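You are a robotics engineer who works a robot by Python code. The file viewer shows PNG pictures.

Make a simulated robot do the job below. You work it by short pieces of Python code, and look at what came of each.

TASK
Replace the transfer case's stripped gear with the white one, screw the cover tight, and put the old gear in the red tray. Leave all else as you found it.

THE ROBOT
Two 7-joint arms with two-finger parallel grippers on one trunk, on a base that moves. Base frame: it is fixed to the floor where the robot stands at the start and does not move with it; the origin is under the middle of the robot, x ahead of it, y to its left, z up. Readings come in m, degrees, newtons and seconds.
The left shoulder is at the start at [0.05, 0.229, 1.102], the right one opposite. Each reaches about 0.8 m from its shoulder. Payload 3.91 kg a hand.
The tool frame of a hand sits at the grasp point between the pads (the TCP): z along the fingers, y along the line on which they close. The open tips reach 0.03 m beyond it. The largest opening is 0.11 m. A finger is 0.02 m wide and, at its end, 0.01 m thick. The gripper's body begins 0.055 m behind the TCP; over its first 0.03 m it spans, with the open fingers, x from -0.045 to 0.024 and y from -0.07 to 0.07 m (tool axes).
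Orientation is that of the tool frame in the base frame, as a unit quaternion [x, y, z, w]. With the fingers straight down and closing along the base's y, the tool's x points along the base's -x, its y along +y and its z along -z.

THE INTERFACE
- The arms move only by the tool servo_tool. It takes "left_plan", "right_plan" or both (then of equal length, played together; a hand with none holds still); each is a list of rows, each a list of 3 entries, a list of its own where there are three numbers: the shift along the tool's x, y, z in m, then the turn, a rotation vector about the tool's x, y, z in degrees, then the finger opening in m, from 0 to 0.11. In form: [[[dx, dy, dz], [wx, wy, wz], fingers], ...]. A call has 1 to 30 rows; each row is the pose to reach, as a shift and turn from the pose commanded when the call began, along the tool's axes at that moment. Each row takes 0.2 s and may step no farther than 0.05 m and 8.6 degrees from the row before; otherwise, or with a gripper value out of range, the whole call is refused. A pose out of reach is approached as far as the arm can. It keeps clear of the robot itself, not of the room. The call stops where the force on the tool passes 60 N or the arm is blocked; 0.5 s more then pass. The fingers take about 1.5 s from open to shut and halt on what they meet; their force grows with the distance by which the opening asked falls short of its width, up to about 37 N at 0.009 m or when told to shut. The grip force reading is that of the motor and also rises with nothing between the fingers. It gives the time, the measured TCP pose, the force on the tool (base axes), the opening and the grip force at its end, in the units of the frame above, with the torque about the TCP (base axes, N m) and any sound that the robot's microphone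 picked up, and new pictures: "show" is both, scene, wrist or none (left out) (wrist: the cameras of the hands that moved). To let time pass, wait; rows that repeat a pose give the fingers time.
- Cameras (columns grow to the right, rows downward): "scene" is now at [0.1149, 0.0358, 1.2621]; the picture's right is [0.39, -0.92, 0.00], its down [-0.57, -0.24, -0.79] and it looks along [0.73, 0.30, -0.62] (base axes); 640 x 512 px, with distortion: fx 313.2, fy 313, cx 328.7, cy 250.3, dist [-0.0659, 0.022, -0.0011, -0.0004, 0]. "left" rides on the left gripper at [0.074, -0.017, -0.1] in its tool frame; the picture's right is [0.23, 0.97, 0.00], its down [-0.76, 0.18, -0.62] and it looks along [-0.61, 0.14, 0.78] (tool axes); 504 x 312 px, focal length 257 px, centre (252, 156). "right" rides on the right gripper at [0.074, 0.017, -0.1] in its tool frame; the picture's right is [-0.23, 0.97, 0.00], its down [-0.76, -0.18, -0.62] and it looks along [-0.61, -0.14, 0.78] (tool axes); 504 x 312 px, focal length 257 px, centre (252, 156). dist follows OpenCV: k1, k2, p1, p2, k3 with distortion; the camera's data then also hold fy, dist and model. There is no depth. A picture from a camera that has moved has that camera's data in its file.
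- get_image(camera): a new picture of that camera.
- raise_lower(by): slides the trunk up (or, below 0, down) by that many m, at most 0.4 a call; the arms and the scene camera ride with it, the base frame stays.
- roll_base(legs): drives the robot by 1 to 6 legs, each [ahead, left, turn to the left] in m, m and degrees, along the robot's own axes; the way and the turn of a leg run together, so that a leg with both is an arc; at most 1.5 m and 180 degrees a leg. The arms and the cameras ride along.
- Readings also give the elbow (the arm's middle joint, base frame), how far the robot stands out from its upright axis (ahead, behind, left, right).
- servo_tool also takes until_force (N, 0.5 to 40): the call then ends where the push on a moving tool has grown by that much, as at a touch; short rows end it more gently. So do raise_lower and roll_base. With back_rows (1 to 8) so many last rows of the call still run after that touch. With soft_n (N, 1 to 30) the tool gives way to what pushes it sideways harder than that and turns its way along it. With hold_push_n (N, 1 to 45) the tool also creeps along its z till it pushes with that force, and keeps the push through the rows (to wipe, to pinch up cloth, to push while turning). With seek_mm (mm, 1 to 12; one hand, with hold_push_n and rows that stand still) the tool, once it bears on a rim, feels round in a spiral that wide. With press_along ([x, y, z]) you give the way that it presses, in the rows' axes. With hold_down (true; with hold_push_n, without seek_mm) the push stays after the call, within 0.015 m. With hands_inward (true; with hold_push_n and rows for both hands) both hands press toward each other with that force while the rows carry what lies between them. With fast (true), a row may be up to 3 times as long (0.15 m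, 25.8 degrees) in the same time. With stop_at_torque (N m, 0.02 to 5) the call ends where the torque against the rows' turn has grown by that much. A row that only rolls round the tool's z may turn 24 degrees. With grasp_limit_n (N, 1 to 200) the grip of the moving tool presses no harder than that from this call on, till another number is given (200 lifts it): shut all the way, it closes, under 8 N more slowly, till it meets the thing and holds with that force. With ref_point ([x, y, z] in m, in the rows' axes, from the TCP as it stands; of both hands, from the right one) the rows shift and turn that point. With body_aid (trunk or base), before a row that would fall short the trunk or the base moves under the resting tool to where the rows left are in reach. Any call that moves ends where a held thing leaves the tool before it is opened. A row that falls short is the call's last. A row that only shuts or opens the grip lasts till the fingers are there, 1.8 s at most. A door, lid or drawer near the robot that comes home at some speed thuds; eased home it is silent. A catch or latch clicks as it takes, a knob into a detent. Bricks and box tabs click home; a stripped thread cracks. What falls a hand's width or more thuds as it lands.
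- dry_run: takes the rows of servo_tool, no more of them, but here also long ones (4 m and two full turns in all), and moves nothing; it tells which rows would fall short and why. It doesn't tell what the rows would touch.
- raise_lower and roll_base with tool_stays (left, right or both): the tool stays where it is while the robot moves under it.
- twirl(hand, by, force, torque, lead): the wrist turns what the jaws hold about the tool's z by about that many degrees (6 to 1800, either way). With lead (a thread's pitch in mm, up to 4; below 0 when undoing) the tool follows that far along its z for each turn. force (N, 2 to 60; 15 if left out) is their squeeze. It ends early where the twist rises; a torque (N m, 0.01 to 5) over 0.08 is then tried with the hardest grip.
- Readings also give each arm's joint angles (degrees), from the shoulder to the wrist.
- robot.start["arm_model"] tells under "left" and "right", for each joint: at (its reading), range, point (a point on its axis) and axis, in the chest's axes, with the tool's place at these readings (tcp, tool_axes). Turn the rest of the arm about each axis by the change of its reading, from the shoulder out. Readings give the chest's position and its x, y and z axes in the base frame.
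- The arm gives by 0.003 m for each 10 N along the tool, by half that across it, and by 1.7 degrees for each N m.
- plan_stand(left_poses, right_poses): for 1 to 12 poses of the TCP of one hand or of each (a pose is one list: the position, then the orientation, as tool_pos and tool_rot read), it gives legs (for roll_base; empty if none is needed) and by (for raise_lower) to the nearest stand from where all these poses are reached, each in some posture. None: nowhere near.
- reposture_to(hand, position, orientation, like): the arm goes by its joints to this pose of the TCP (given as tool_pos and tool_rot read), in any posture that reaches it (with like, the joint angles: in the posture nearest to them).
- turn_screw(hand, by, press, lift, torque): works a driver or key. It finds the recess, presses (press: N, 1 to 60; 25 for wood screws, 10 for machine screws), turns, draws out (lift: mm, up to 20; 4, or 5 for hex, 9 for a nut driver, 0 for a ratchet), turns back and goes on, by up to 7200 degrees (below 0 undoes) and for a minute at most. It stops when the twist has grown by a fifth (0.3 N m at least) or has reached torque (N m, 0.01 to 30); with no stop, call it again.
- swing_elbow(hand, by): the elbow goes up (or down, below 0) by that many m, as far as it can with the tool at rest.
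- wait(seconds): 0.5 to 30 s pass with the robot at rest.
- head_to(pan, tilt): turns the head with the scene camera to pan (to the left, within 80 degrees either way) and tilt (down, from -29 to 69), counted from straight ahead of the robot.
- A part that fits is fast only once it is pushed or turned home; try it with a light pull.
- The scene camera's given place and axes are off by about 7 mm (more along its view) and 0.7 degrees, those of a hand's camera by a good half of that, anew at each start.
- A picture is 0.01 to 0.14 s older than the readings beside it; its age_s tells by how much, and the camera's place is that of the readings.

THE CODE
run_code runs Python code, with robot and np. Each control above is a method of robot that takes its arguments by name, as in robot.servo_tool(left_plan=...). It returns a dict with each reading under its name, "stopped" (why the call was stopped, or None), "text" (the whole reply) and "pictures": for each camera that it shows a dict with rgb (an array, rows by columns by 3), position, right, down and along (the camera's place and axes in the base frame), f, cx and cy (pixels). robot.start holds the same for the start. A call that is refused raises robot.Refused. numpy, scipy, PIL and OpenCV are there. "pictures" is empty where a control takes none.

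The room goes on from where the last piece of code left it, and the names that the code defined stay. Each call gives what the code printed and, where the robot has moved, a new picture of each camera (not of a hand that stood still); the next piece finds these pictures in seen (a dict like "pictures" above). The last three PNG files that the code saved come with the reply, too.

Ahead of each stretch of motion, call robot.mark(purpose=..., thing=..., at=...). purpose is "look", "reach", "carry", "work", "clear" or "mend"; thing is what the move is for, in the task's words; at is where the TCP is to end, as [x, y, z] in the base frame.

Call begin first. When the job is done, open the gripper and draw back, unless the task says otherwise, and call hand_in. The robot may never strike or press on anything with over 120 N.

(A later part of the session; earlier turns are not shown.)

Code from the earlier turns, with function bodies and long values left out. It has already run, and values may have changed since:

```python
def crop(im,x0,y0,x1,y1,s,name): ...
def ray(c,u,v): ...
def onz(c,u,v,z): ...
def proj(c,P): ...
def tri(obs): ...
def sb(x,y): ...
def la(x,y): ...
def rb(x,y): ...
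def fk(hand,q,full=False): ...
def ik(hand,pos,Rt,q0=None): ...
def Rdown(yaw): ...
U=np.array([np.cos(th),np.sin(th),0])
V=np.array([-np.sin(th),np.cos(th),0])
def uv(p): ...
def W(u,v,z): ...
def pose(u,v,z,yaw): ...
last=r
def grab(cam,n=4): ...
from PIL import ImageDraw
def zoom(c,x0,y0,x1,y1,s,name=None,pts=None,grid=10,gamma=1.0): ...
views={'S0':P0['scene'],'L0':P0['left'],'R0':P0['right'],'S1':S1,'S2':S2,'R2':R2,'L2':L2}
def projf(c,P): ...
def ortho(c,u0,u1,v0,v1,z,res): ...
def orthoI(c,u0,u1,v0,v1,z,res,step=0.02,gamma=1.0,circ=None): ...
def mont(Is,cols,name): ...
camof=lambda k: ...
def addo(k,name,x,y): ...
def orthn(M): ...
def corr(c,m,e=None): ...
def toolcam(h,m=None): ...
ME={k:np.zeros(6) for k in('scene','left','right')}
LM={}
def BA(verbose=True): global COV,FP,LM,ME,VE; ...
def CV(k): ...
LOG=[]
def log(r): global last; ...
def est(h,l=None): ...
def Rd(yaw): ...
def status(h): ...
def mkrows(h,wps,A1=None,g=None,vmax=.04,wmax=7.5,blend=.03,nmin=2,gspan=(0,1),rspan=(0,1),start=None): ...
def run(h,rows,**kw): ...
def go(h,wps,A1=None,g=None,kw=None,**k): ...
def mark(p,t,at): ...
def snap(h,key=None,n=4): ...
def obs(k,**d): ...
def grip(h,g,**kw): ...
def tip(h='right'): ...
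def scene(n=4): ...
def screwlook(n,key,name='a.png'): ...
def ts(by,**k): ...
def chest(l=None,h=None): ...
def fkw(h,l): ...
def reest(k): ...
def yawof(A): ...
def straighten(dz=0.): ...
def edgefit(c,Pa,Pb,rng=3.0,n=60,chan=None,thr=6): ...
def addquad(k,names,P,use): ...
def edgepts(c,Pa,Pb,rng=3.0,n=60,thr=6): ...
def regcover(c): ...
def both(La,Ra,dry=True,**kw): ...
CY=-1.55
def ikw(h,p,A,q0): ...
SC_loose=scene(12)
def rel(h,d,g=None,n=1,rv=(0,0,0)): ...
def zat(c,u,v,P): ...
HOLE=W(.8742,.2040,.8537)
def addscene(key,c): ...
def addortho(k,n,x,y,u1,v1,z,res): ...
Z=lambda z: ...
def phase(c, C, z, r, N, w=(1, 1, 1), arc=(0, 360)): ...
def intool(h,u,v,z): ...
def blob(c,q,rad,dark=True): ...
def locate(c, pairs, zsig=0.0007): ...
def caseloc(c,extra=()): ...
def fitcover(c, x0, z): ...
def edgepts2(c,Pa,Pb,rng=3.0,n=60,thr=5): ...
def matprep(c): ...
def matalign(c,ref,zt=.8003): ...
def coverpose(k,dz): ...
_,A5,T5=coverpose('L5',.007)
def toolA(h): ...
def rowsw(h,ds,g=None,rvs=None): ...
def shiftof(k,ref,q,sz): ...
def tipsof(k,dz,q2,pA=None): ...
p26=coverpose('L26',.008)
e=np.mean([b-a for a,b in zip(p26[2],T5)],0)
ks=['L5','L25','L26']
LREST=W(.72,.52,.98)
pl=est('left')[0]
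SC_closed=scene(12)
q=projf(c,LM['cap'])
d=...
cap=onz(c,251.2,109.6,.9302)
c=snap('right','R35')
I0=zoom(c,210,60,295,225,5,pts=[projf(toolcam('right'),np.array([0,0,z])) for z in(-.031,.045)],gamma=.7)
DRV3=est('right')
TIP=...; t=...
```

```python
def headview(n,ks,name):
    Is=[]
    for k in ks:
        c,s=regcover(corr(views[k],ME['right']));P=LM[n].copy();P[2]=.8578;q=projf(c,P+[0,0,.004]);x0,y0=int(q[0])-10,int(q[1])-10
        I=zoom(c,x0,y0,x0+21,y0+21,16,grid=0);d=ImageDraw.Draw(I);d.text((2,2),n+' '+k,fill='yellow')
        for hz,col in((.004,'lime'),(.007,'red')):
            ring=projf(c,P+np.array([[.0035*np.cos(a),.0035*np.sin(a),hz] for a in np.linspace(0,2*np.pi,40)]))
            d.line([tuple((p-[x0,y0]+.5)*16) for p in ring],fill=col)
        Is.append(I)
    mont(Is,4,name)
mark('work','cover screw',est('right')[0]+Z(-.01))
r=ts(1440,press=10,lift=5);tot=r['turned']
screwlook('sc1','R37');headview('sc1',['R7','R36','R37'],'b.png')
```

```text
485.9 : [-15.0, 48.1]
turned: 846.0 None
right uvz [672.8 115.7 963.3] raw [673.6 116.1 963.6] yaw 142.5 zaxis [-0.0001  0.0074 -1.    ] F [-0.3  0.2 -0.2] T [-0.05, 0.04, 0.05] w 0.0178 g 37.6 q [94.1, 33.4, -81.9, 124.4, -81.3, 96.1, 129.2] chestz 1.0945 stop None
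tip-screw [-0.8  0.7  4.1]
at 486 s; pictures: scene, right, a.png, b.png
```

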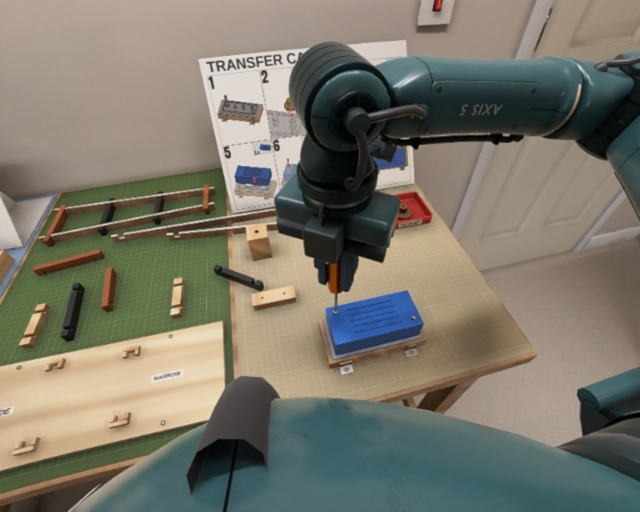

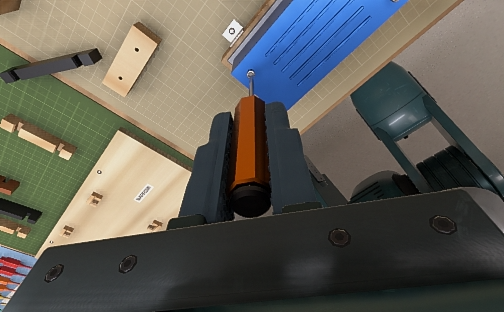

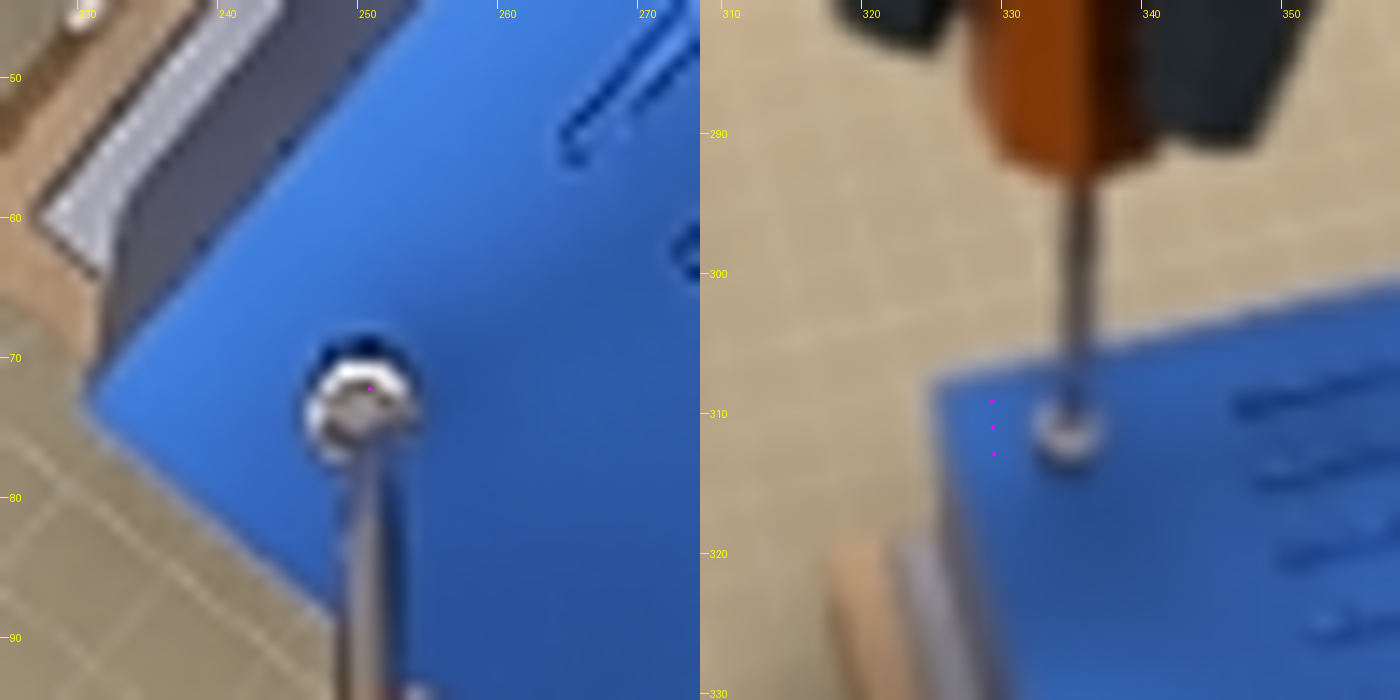

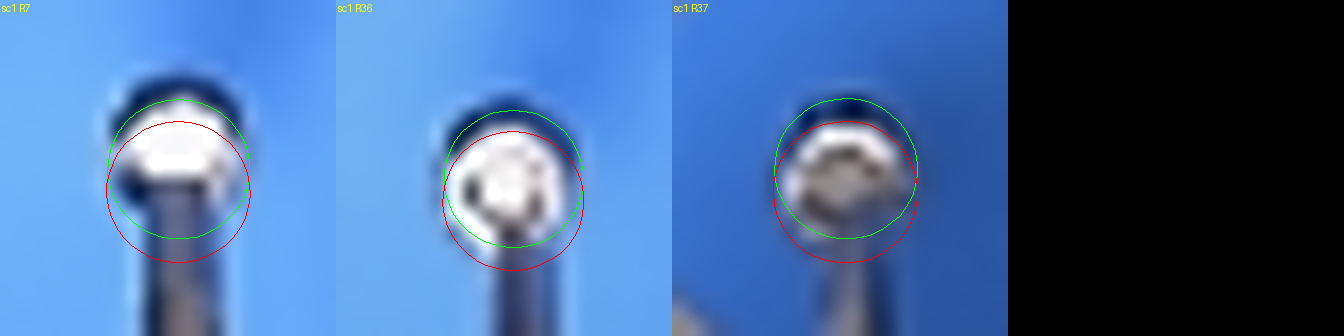

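```python
r=ts(1080,press=10,lift=5);tot+=r['turned'];print(tot)
screwlook('sc1','R38');headview('sc1',['R7','R36','R37','R38'],'b.png')
mont([zoom(views[k],210,60,295,225,5,gamma=.7) for k in('R36','R38')],2,'c.png')
```

```text
517.1 : [-15.0, 48.1]
turned: 637.0
stopped: the twist has grown the twist has grown
right uvz [672.9 115.6 956.1] raw [673.4 115.6 957.2] yaw -131.7 zaxis [-0.0002  0.0016 -1.    ] F [ 0.2 -0.6 -0.5] T [-0.04, -0.02, -0.01] w 0.0178 g 37.2 q [92.8, 33.2, -82.1, 124.5, -82.7, 96.3, 43.5] chestz 1.0944 stop the twist has grown
1483.0
tip-screw [-0.6 -0.  -3. ]
at 517 s; pictures: scene, right, a.png, b.png, c.png
```

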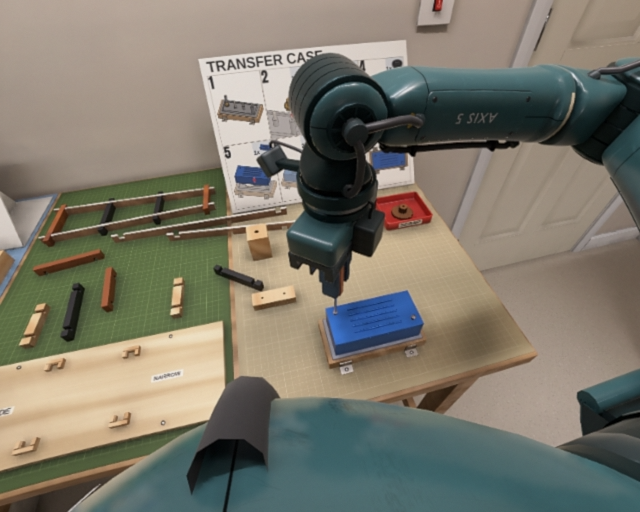

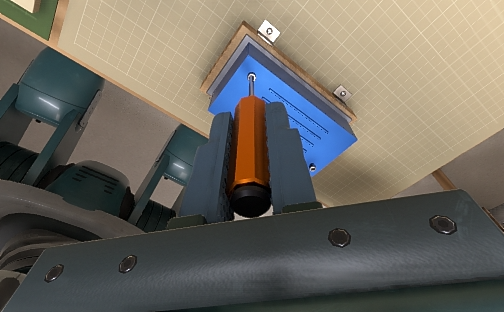

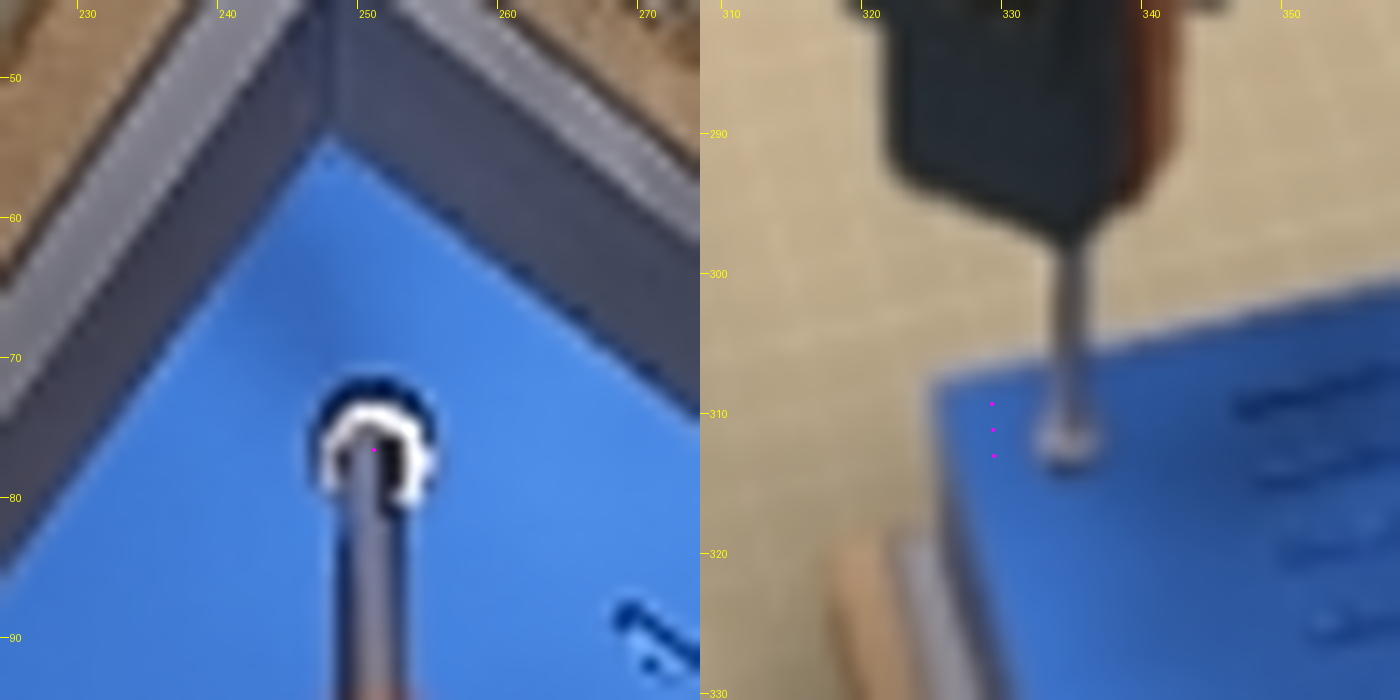

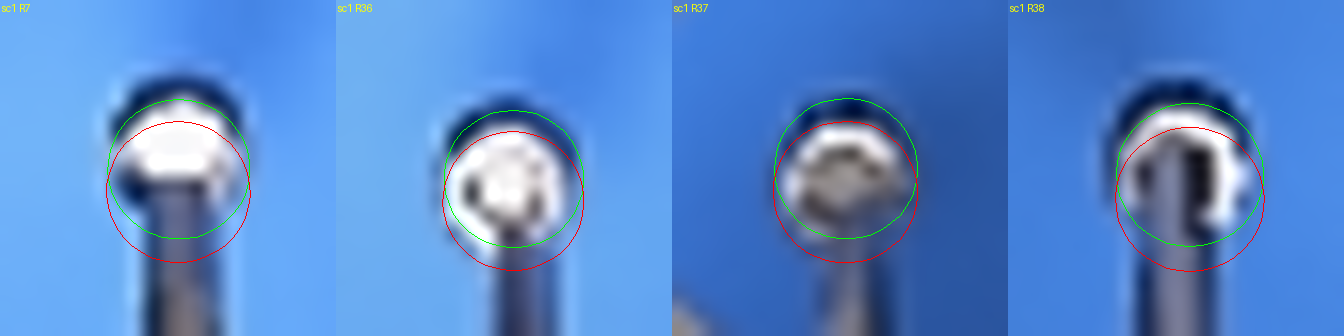

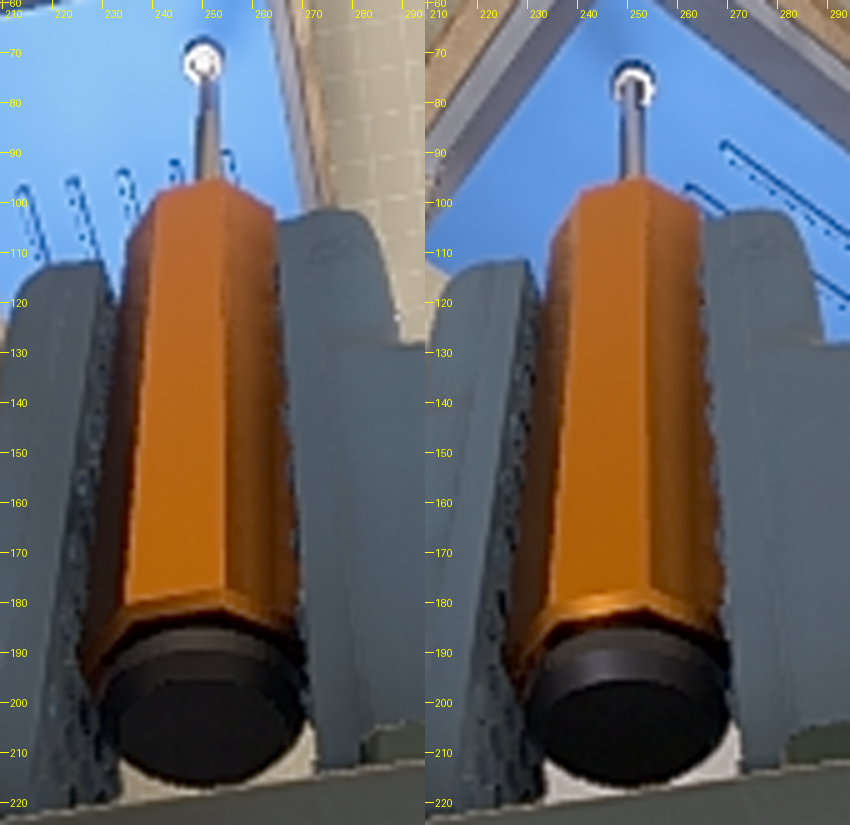

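```python
def snug(tq=.33):
    y0=last['right_joint angles'][6]
    rows=[[[0,0,0],[0,0,0],0.]]*2+[[[0,0,0],[0,0,1.5*k],0.] for k in range(1,25)]
    r=run('right',rows,hold_push_n=6,stop_at_torque=tq);print(r['text'].split('head pan, tilt')[1],'rolled',last['right_joint angles'][6]-y0);return r
r=snug()
screwlook('sc1','R39')
mont([zoom(views[k],210,60,295,225,5,gamma=.7) for k in('R38','R39')],2,'c.png')
```

```text
right uvz [673.  115.5 956.1] raw [673.1 115.8 957.1] yaw -137.8 zaxis [ 0.0031  0.0004 -1.    ] F [-1.6 -0.2 -1. ] T [0.05, -0.01, 0.16] w 0.0178 g 36.8 q [93.0, 33.2, -82.3, 124.6, -82.8, 96.2, 49.7] chestz 1.0945 stop stopped in row 8 (right hand): the torque grew by the amount asked; the commanded pose is now the measured one
: [-15.0, 48.1]
stopped in row 8 (right hand): the torque grew by the amount asked; the commanded pose is now the measured one rolled 6.200000000000003
tip-screw [-0.2 -0.2 -3.1]
at 519 s; pictures: scene, right, a.png, c.png
```

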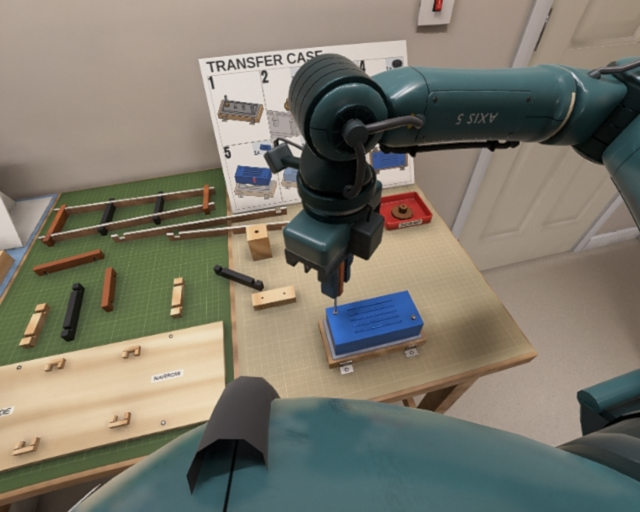

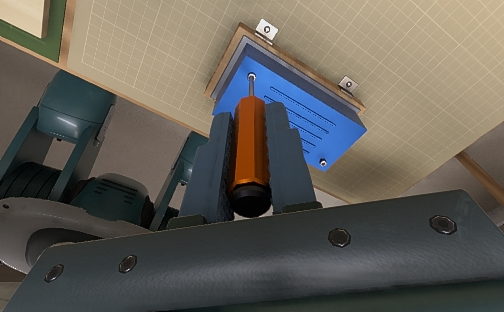

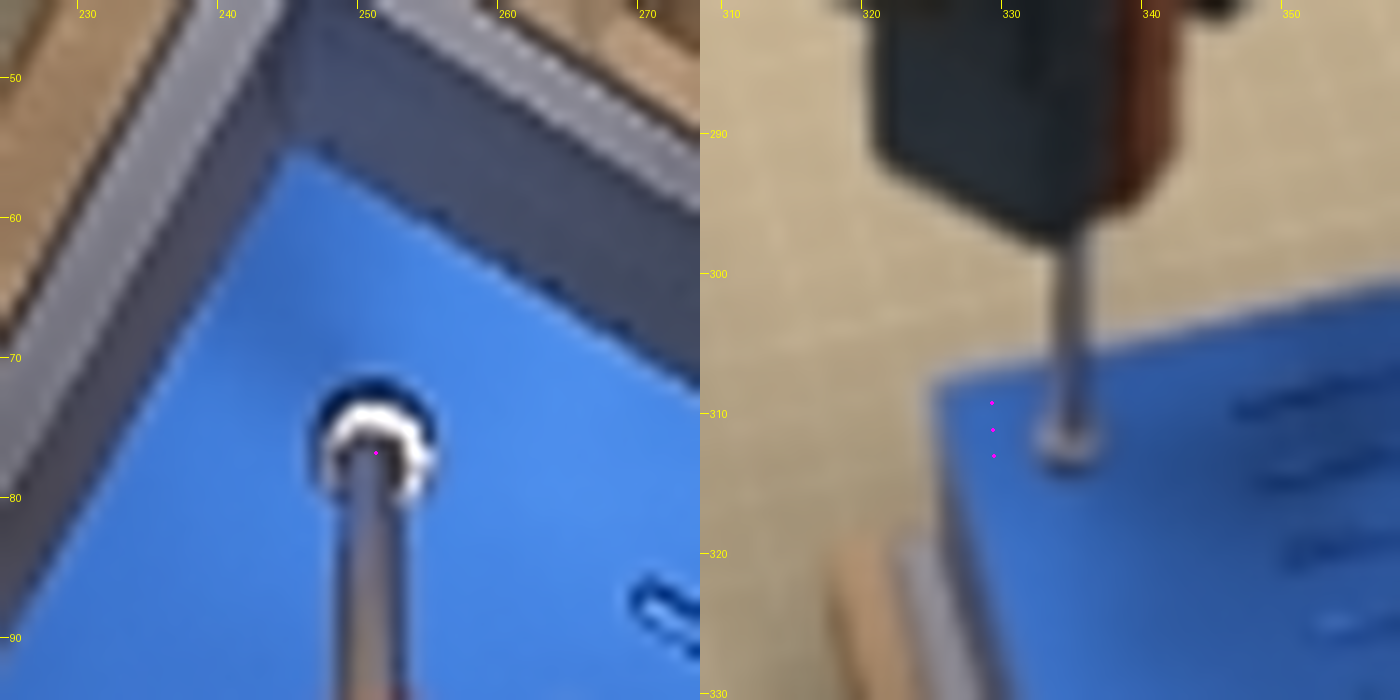

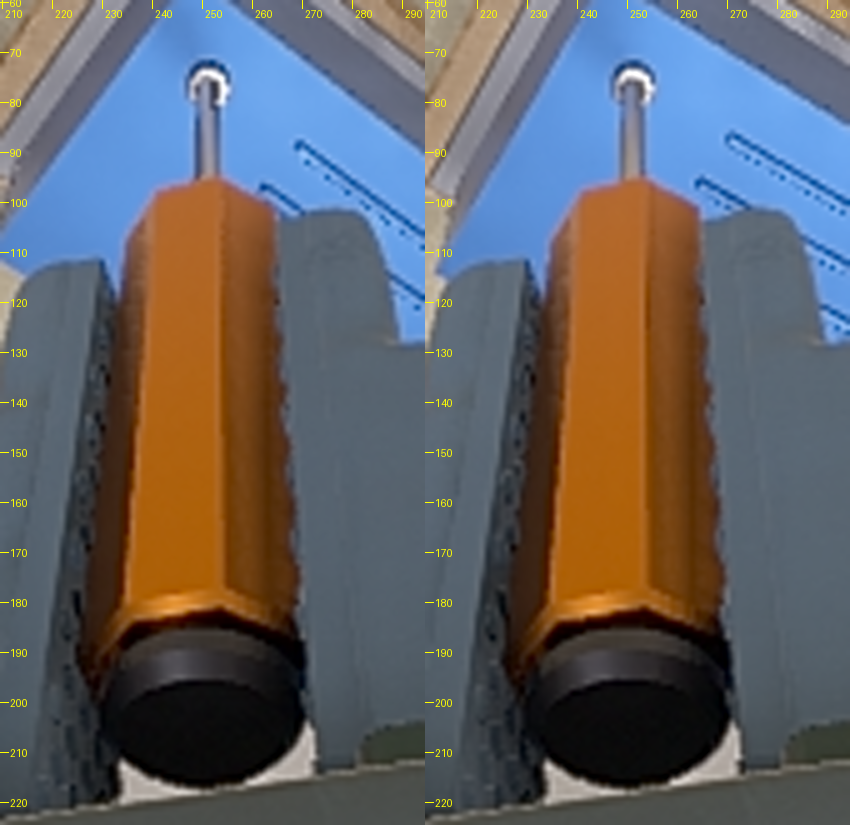

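```python
def leave_and_go(wps,A1,**k):
    p0,A0=est('right');rows=mkrows('right',wps,A1,**k)
    out=[[[0,0,0],[0,0,-2.],0.],[[0,0,-.003],[0,0,-2.],0.]];rvf=np.linalg.norm(rows[-1][1])
    for d,rv,g in rows:
        if np.linalg.norm(d)<.004:continue
        f=np.linalg.norm(rv)/max(rvf,1e-9);out.append([d,[rv[0],rv[1],rv[2]-2*(1-f)],g])
    print(robot.dry_run(right_plan=out)['text']);return run('right',out)
A=Rd(-100);t=W(.6347,.0151,.8635+.008)-A@TIP;p0=est('right')[0]
mark('reach','cover screw',t)
leave_and_go([p0+Z(.026),t+Z(.011),t],A,blend=.01,vmax=.025,rspan=(.2,.9))
screwlook('sc2','R40')
```

```text
every row is in reach
right uvz [634.2  15.3 970. ] raw [632.7  14.9 971.3] yaw -100.2 zaxis [ 0.0022 -0.001  -1.    ] F [ 0.1  0.5 -0.6] T [0.02, 0.0, -0.02] w 0.0178 g 36.5 q [89.9, 55.6, -73.6, 138.5, -77.8, 100.8, 4.2] chestz 1.0946 stop None
tip-screw [-0.  -0.2 10.4]
at 522 s; pictures: scene, right, a.png
```

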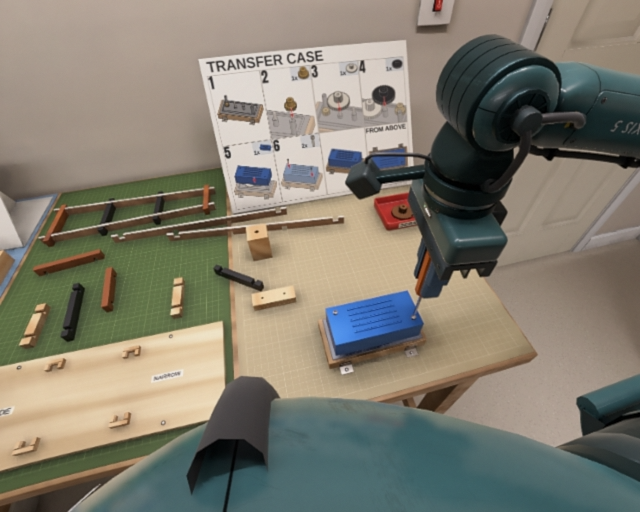

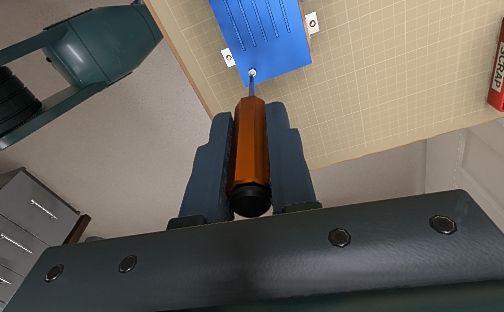

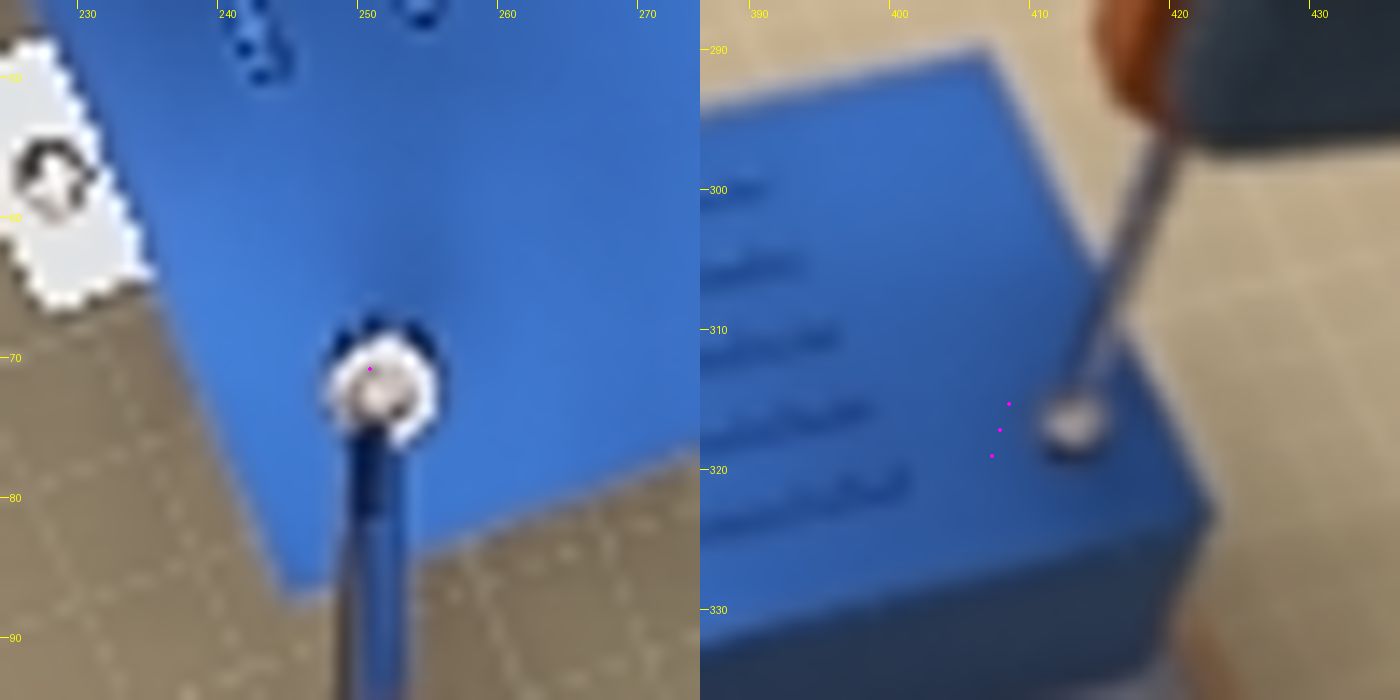

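```python
mark('work','cover screw',est('right')[0]+Z(-.012))
r=ts(1800,press=10,lift=5);tot=r['turned'];snap('right','R41');ks=['R12','R40','R41']
if r['stopped'] is None and r['text'].strip().split('\n')[-1].startswith('turned') and np.degrees(np.arccos(-est('right')[1][2,2]))<1.6:
    r=ts(1440,press=10,lift=5);tot+=r['turned']
print(tot)
screwlook('sc2','R42');headview('sc2',ks+['R42'],'b.png')
mont([zoom(views[k],210,60,295,225,5,gamma=.7) for k in('R40','R42')],2,'c.png')
```

```text
584.5 : [-15.0, 48.1]
turned: 835.0 None
right uvz [633.1  15.3 964.2] raw [632.5  15.2 965.2] yaw 121.4 zaxis [-0.0003  0.0063 -1.    ] F [ 0.5  0.3 -0.5] T [-0.01, -0.01, -0.02] w 0.0178 g 37.0 q [87.5, 55.7, -71.6, 138.8, -78.4, 101.4, 142.6] chestz 1.0903 stop None
621.4 : [-15.0, 48.1]
turned: 691.0
stopped: the twist has grown the twist has grown
right uvz [634.3  15.1 956.4] raw [633.8  15.  956.1] yaw 148.8 zaxis [-0.0019  0.0067 -1.    ] F [-1.1  1.1  0.2] T [-0.01, 0.03, 0.02] w 0.0178 g 36.9 q [87.6, 55.9, -72.7, 138.7, -79.1, 100.7, 114.8] chestz 1.0869 stop the twist has grown
1526.0
tip-screw [-0.3  0.4 -3.2]
at 621 s; pictures: scene, right, a.png, b.png, c.png
```

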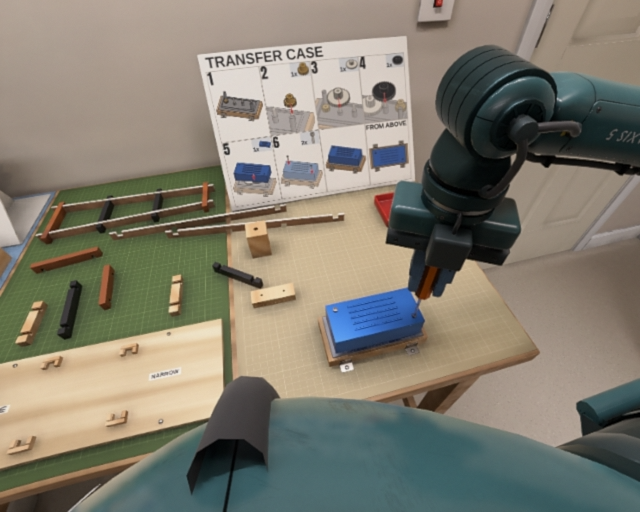

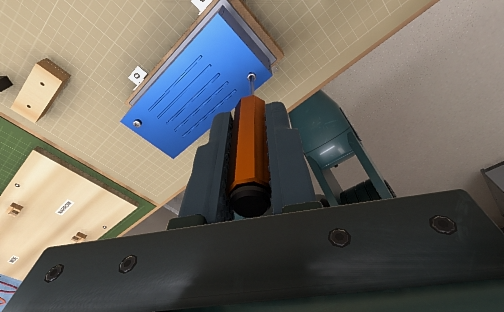

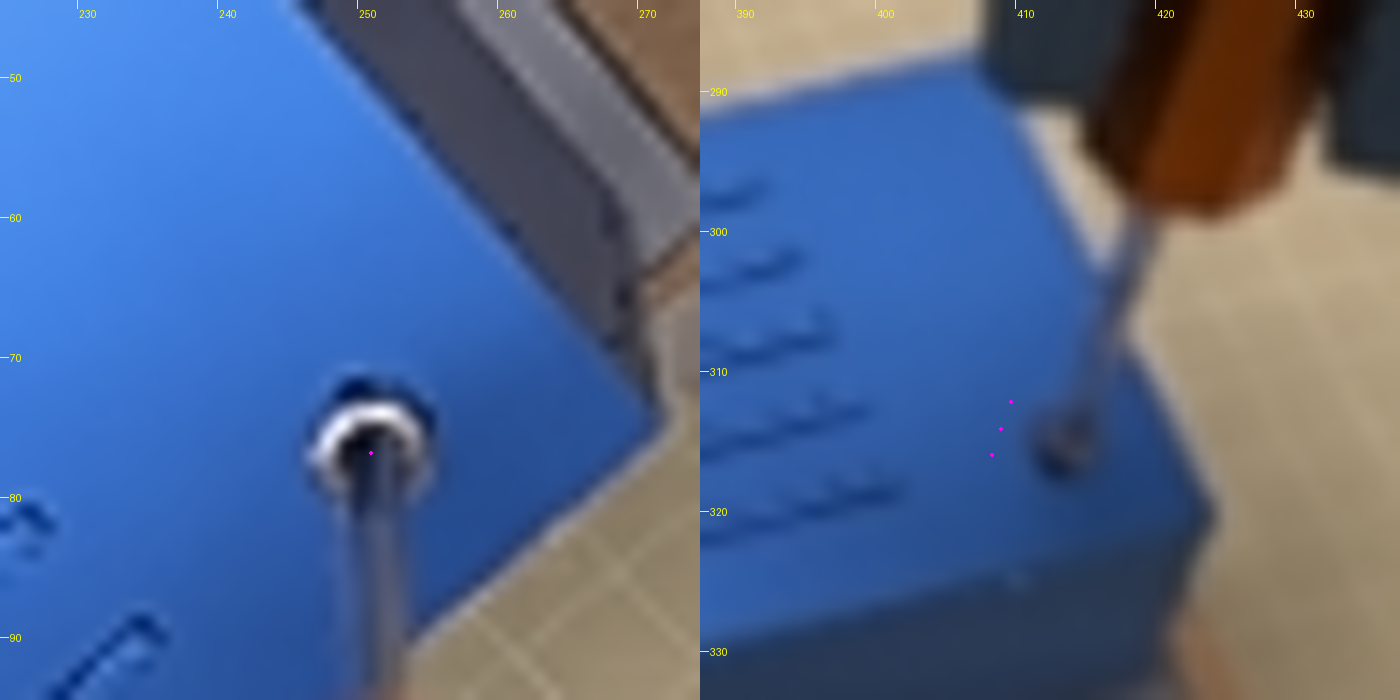

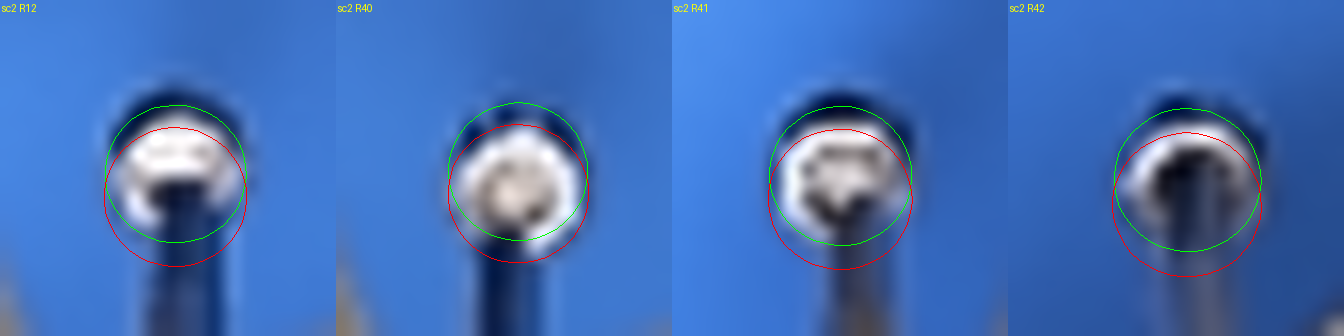

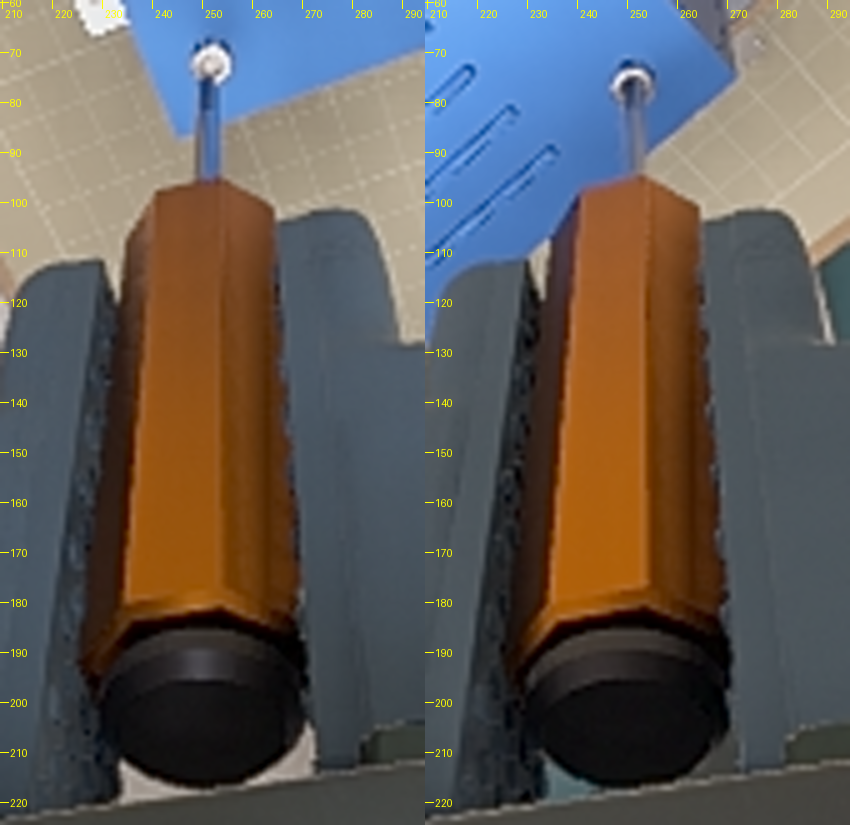

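```python
r=snug();snap('right','R43')
if r['stopped'] and 'torque' in r['stopped']:
    p0=est('right')[0];Ar=Rd(20.5);tr=HOLE+Z(.016)-Ar@TIP;mid=(p0+tr)/2;mid[2]=.992
    mark('carry','screwdriver',HOLE+Z(.046))
    leave_and_go([p0+Z(.03),mid],Rd(-105),blend=.012,rspan=(.12,1),wmax=8.2)
    rows=mkrows('right',[tr+Z(.02),tr],Ar,blend=.015,wmax=8.2);tx=robot.dry_run(right_plan=rows)['text'];print(tx)
    if 'short' not in tx:
        run('right',rows)
        cr=snap('right','R44');print(uv(tip()-HOLE))
        zoom(cr,220,40,285,105,11,'a.png',pts=[projf(cr,HOLE),projf(toolcam('right'),TIP+Z(.016))])
        SC_end=scene(12)
        mont([orthoI(s,.595,.695,-.02,.15,.8578,.00014,.005) for s in(CV('S2'),SC_end)],1,'b.png')
```

```text
right uvz [633.8  15.7 956.3] raw [633.7  15.6 956.1] yaw 137.5 zaxis [-0.0009  0.0039 -1.    ] F [0.5 1.3 0.2] T [-0.01, 0.0, 0.14] w 0.0178 g 37.3 q [87.9, 55.7, -73.0, 138.8, -79.1, 100.7, 126.4] chestz 1.087 stop stopped in row 12 (right hand): the torque grew by the amount asked; the commanded pose is now the measured one
: [-15.0, 48.1]
stopped in row 12 (right hand): the torque grew by the amount asked; the commanded pose is now the measured one rolled 11.600000000000009
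every row is in reach
right uvz [755.3 109.1 991.3] raw [756.1 109.1 991.7] yaw -105.3 zaxis [-0.0049 -0.001  -1.    ] F [-0.   0.2 -1.2] T [0.02, 0.0, -0.02] w 0.0178 g 36.8 q [95.4, 30.6, -79.0, 105.7, -81.4, 102.0, 1.7] chestz 1.0871 stop None
every row is in reach
right uvz [873.  204.7 968.1] raw [874.  203.8 968.2] yaw 20.6 zaxis [ 0.005   0.0017 -1.    ] F [ 0.3 -0.2 -0.3] T [0.0, 0.0, 0.0] w 0.0178 g 37.3 q [94.7, 5.4, -83.5, 64.0, -89.0, 98.1, -141.7] chestz 1.0871 stop None
[-0.0007  0.0008  0.0164]
at 636 s; pictures: scene, right, a.png, b.png
```

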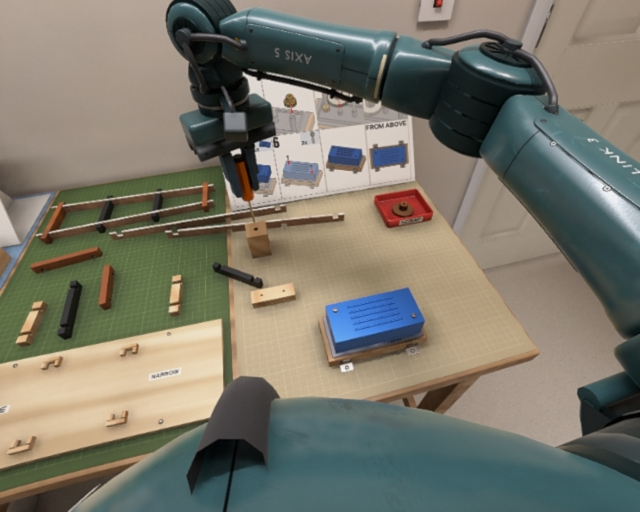

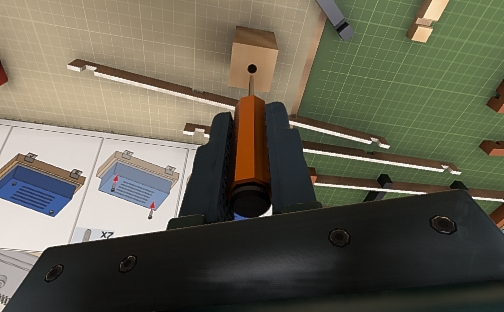

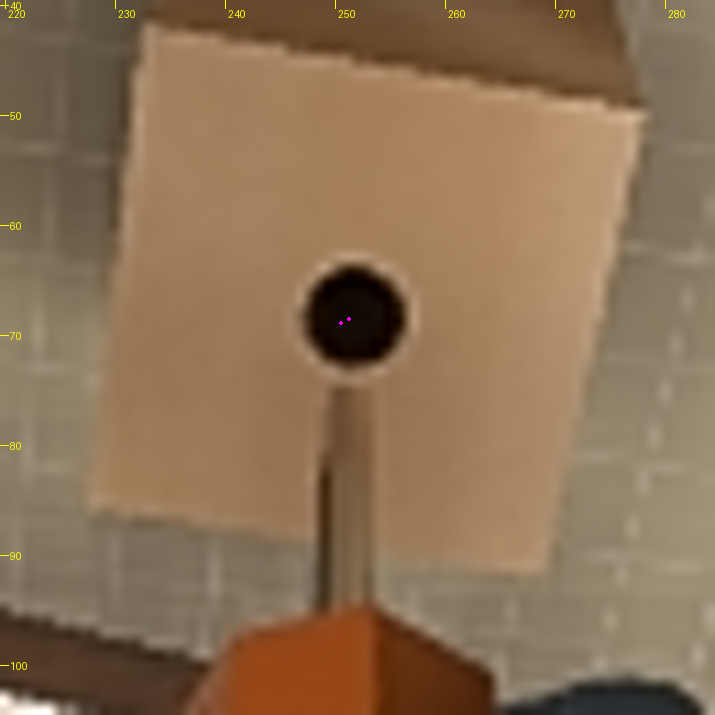

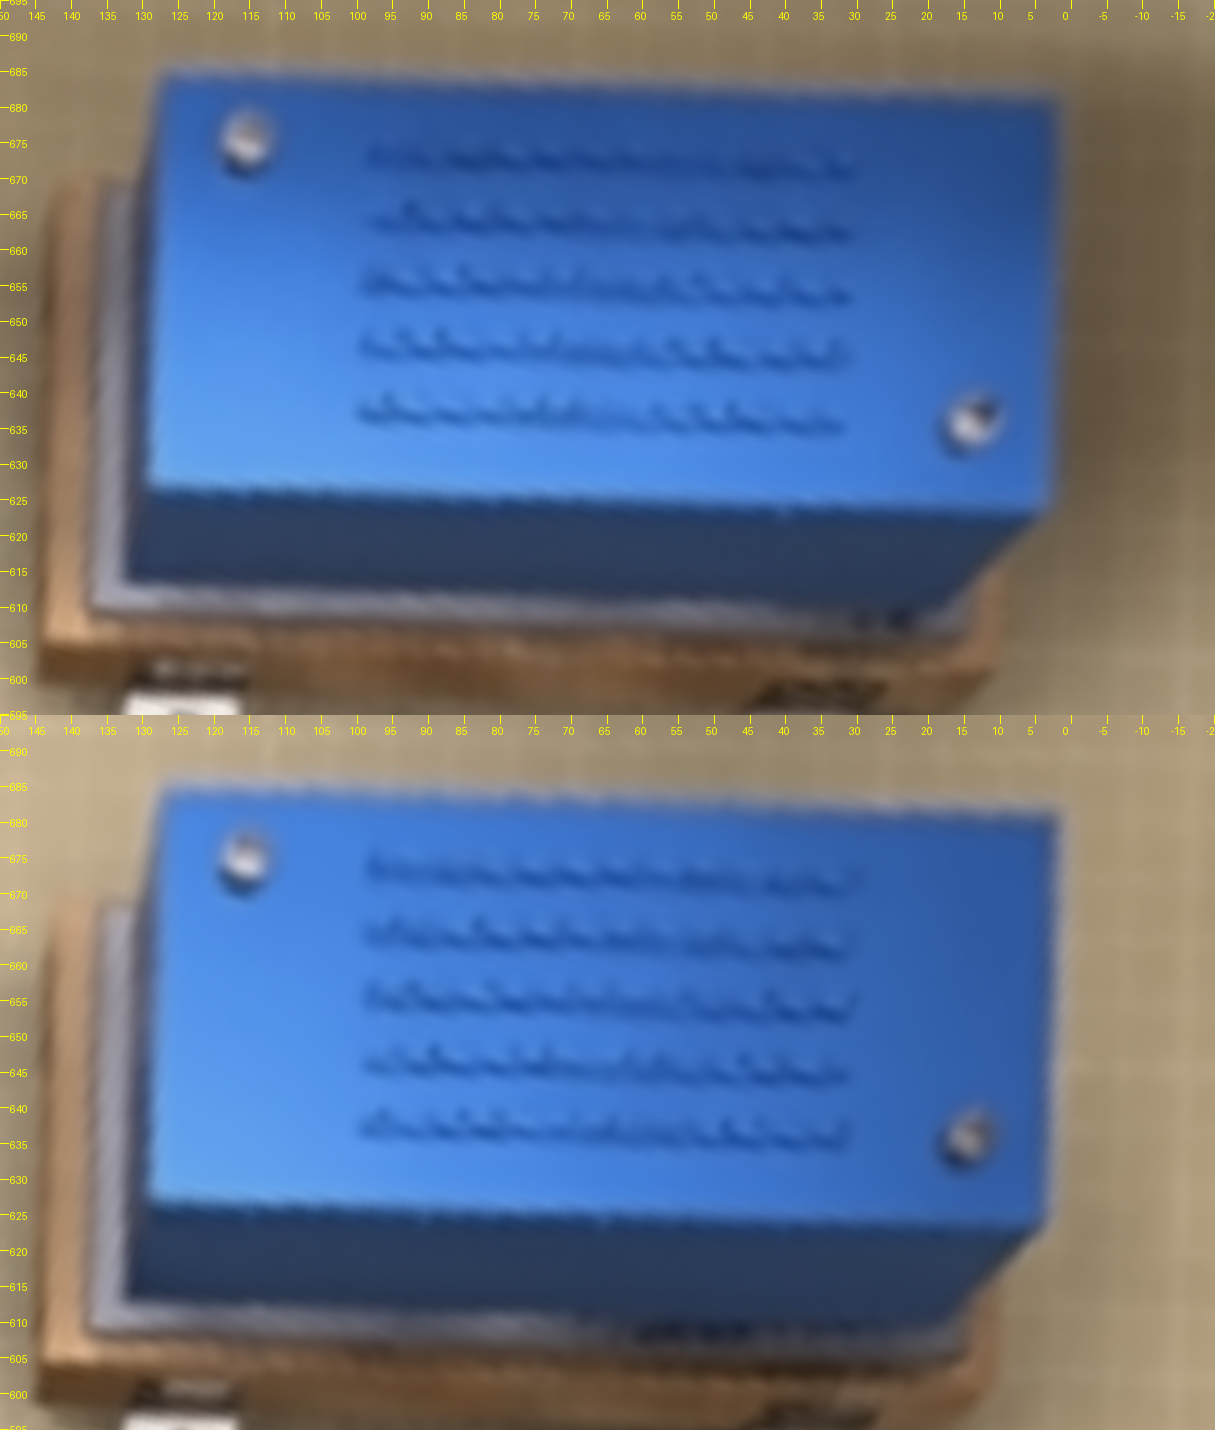

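```python
p0=est('right')[0];t=p0+U*.0005+V*.0003;t[2]=.906
go('right',[t],Ar,vmax=.012,kw=dict(until_force=6))
if last['stopped'] is None:
    r=run('right',rel('right',Z(-.010),n=8),until_force=2.5)
if est('right')[0][2]<.902:
    p0=est('right')[0];RE=W(.77,.10,1.03)
    mark('clear','screwdriver',RE)
    grip('right',.045)
    go('right',[p0+Z(.095),RE],Rd(-10),.08,rspan=(.4,1),gspan=(.4,1),blend=.025)
    SF=scene(8)
    mont([orthoI(s,.55,1.05,-.2,.70,.80,.0008,.05) for s in(CV('S2'),SF)],1,'a.png')
    print([l['t'] for l in LOG if 'sound' in l['text']],set().union(*[set(l) for l in LOG])-set(LOG[0]))
```

```text
right uvz [873.4 205.3 906.3] raw [874.2 205.  906.9] yaw 20.6 zaxis [ 0.0058  0.0023 -1.    ] F [0.2 0.6 0.3] T [-0.01, 0.0, 0.03] w 0.0178 g 37.1 q [89.1, 6.1, -86.6, 65.7, -92.4, 92.4, -141.1] chestz 1.0871 stop None
right uvz [873.2 204.2 899.3] raw [873.4 204.  900. ] yaw 20.5 zaxis [ 0.0045  0.0017 -1.    ] F [-0.  -0.4  0. ] T [0.01, 0.01, 0.0] w 0.0178 g 37.0 q [88.5, 6.3, -87.0, 65.9, -92.7, 91.8, -141.0] chestz 1.0871 stop stopped in row 8 (right hand): the force on the tool changed by as much as was asked; the commanded pose now lies on the row's line, as far along as the tool got
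right uvz [873.2 204.2 899.4] raw [873.4 204.  900. ] yaw 20.5 zaxis [ 0.0045  0.0017 -1.    ] F [ 0.9 -0.5  0.1] T [0.0, -0.02, 0.01] w 0.0448 g 0.0 q [88.5, 6.3, -87.0, 65.9, -92.7, 91.8, -141.0] chestz 1.0871 stop None
right uvz [ 771.1  100.3 1030.5] raw [ 771.5  100.5 1029.6] yaw -10.1 zaxis [-0.0044 -0.0044 -1.    ] F [-0.4 -0.8  0.1] T [-0.02, -0.03, 0.0] w 0.0802 g 0.1 q [103.2, 30.5, -82.0, 99.9, -75.8, 102.6, -98.2] chestz 1.0877 stop None
[] {'right_mean force', 'stopped in row 10 (right hand)', "right joints allow a turn about the tool's z of", 'stopped in row 9 (right hand)', 'left_mean force', 'stopped in row 12 (right hand)', 'stopped in row 11 (left hand)', "left joints allow a turn about the tool's z of", 'stopped in row 8 (right hand)', 'turned', 'stopped in row 7 (left hand)', 'stopped in row 18 (right hand)', 'stopped in row 11 (right hand)', 'stopped in row 12 (left hand)'}
at 645 s; pictures: scene, right, a.png
```

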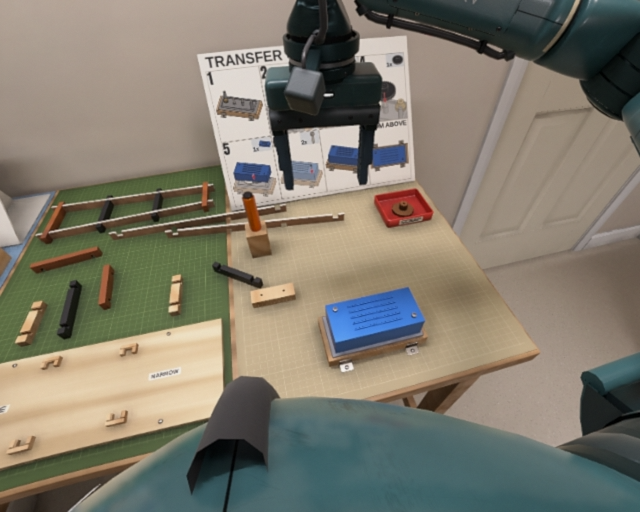

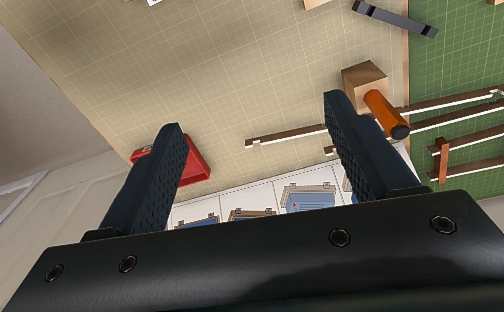

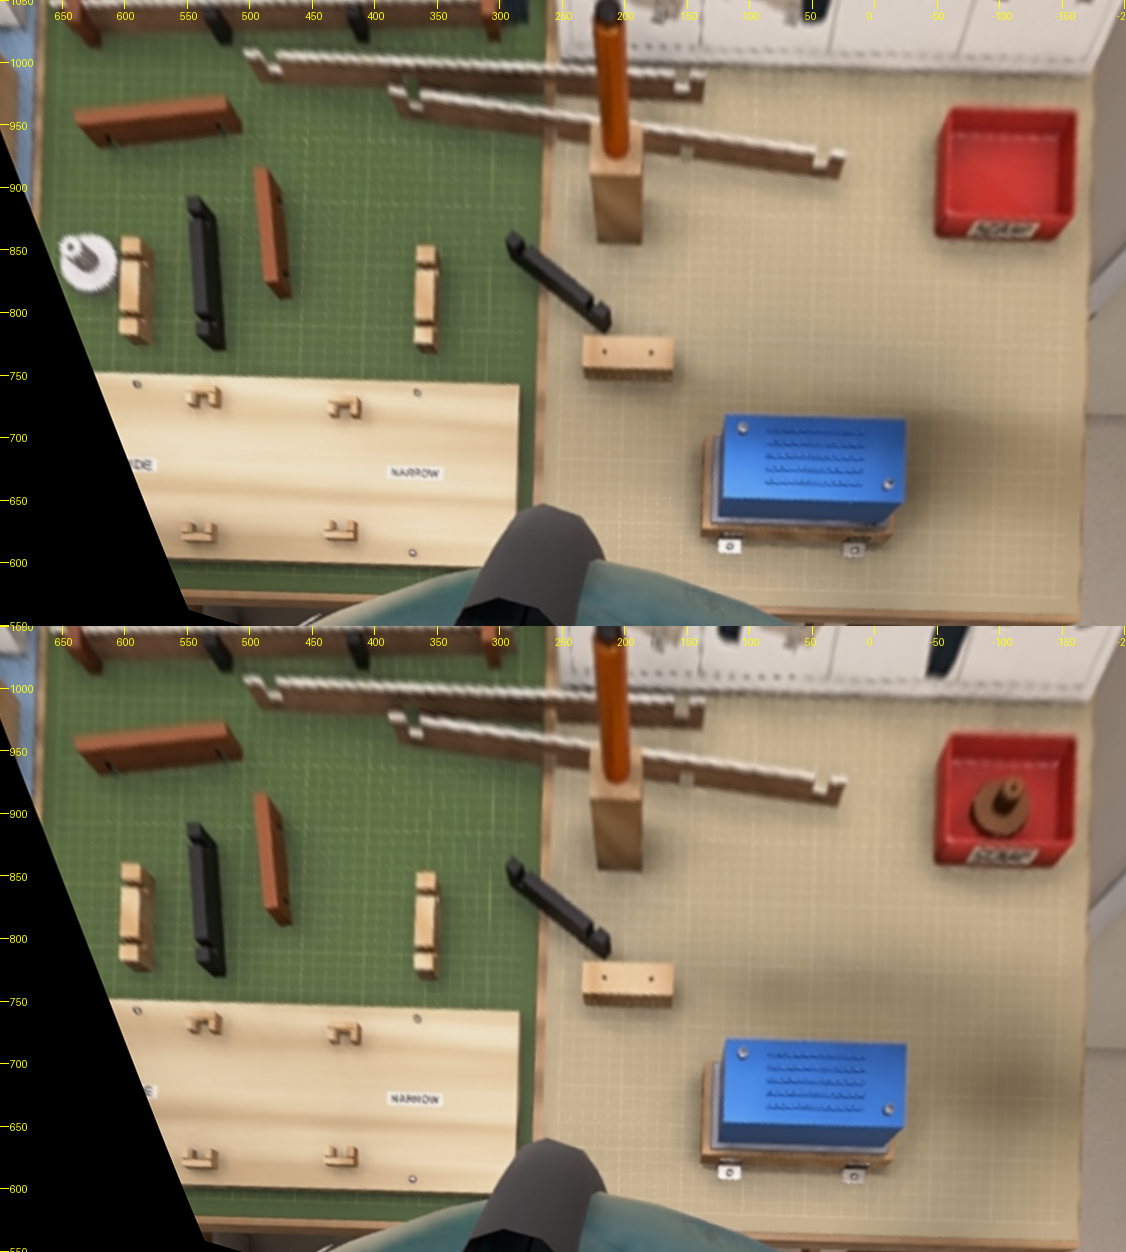

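Request:
hand_in()

```text
Handed in.
```

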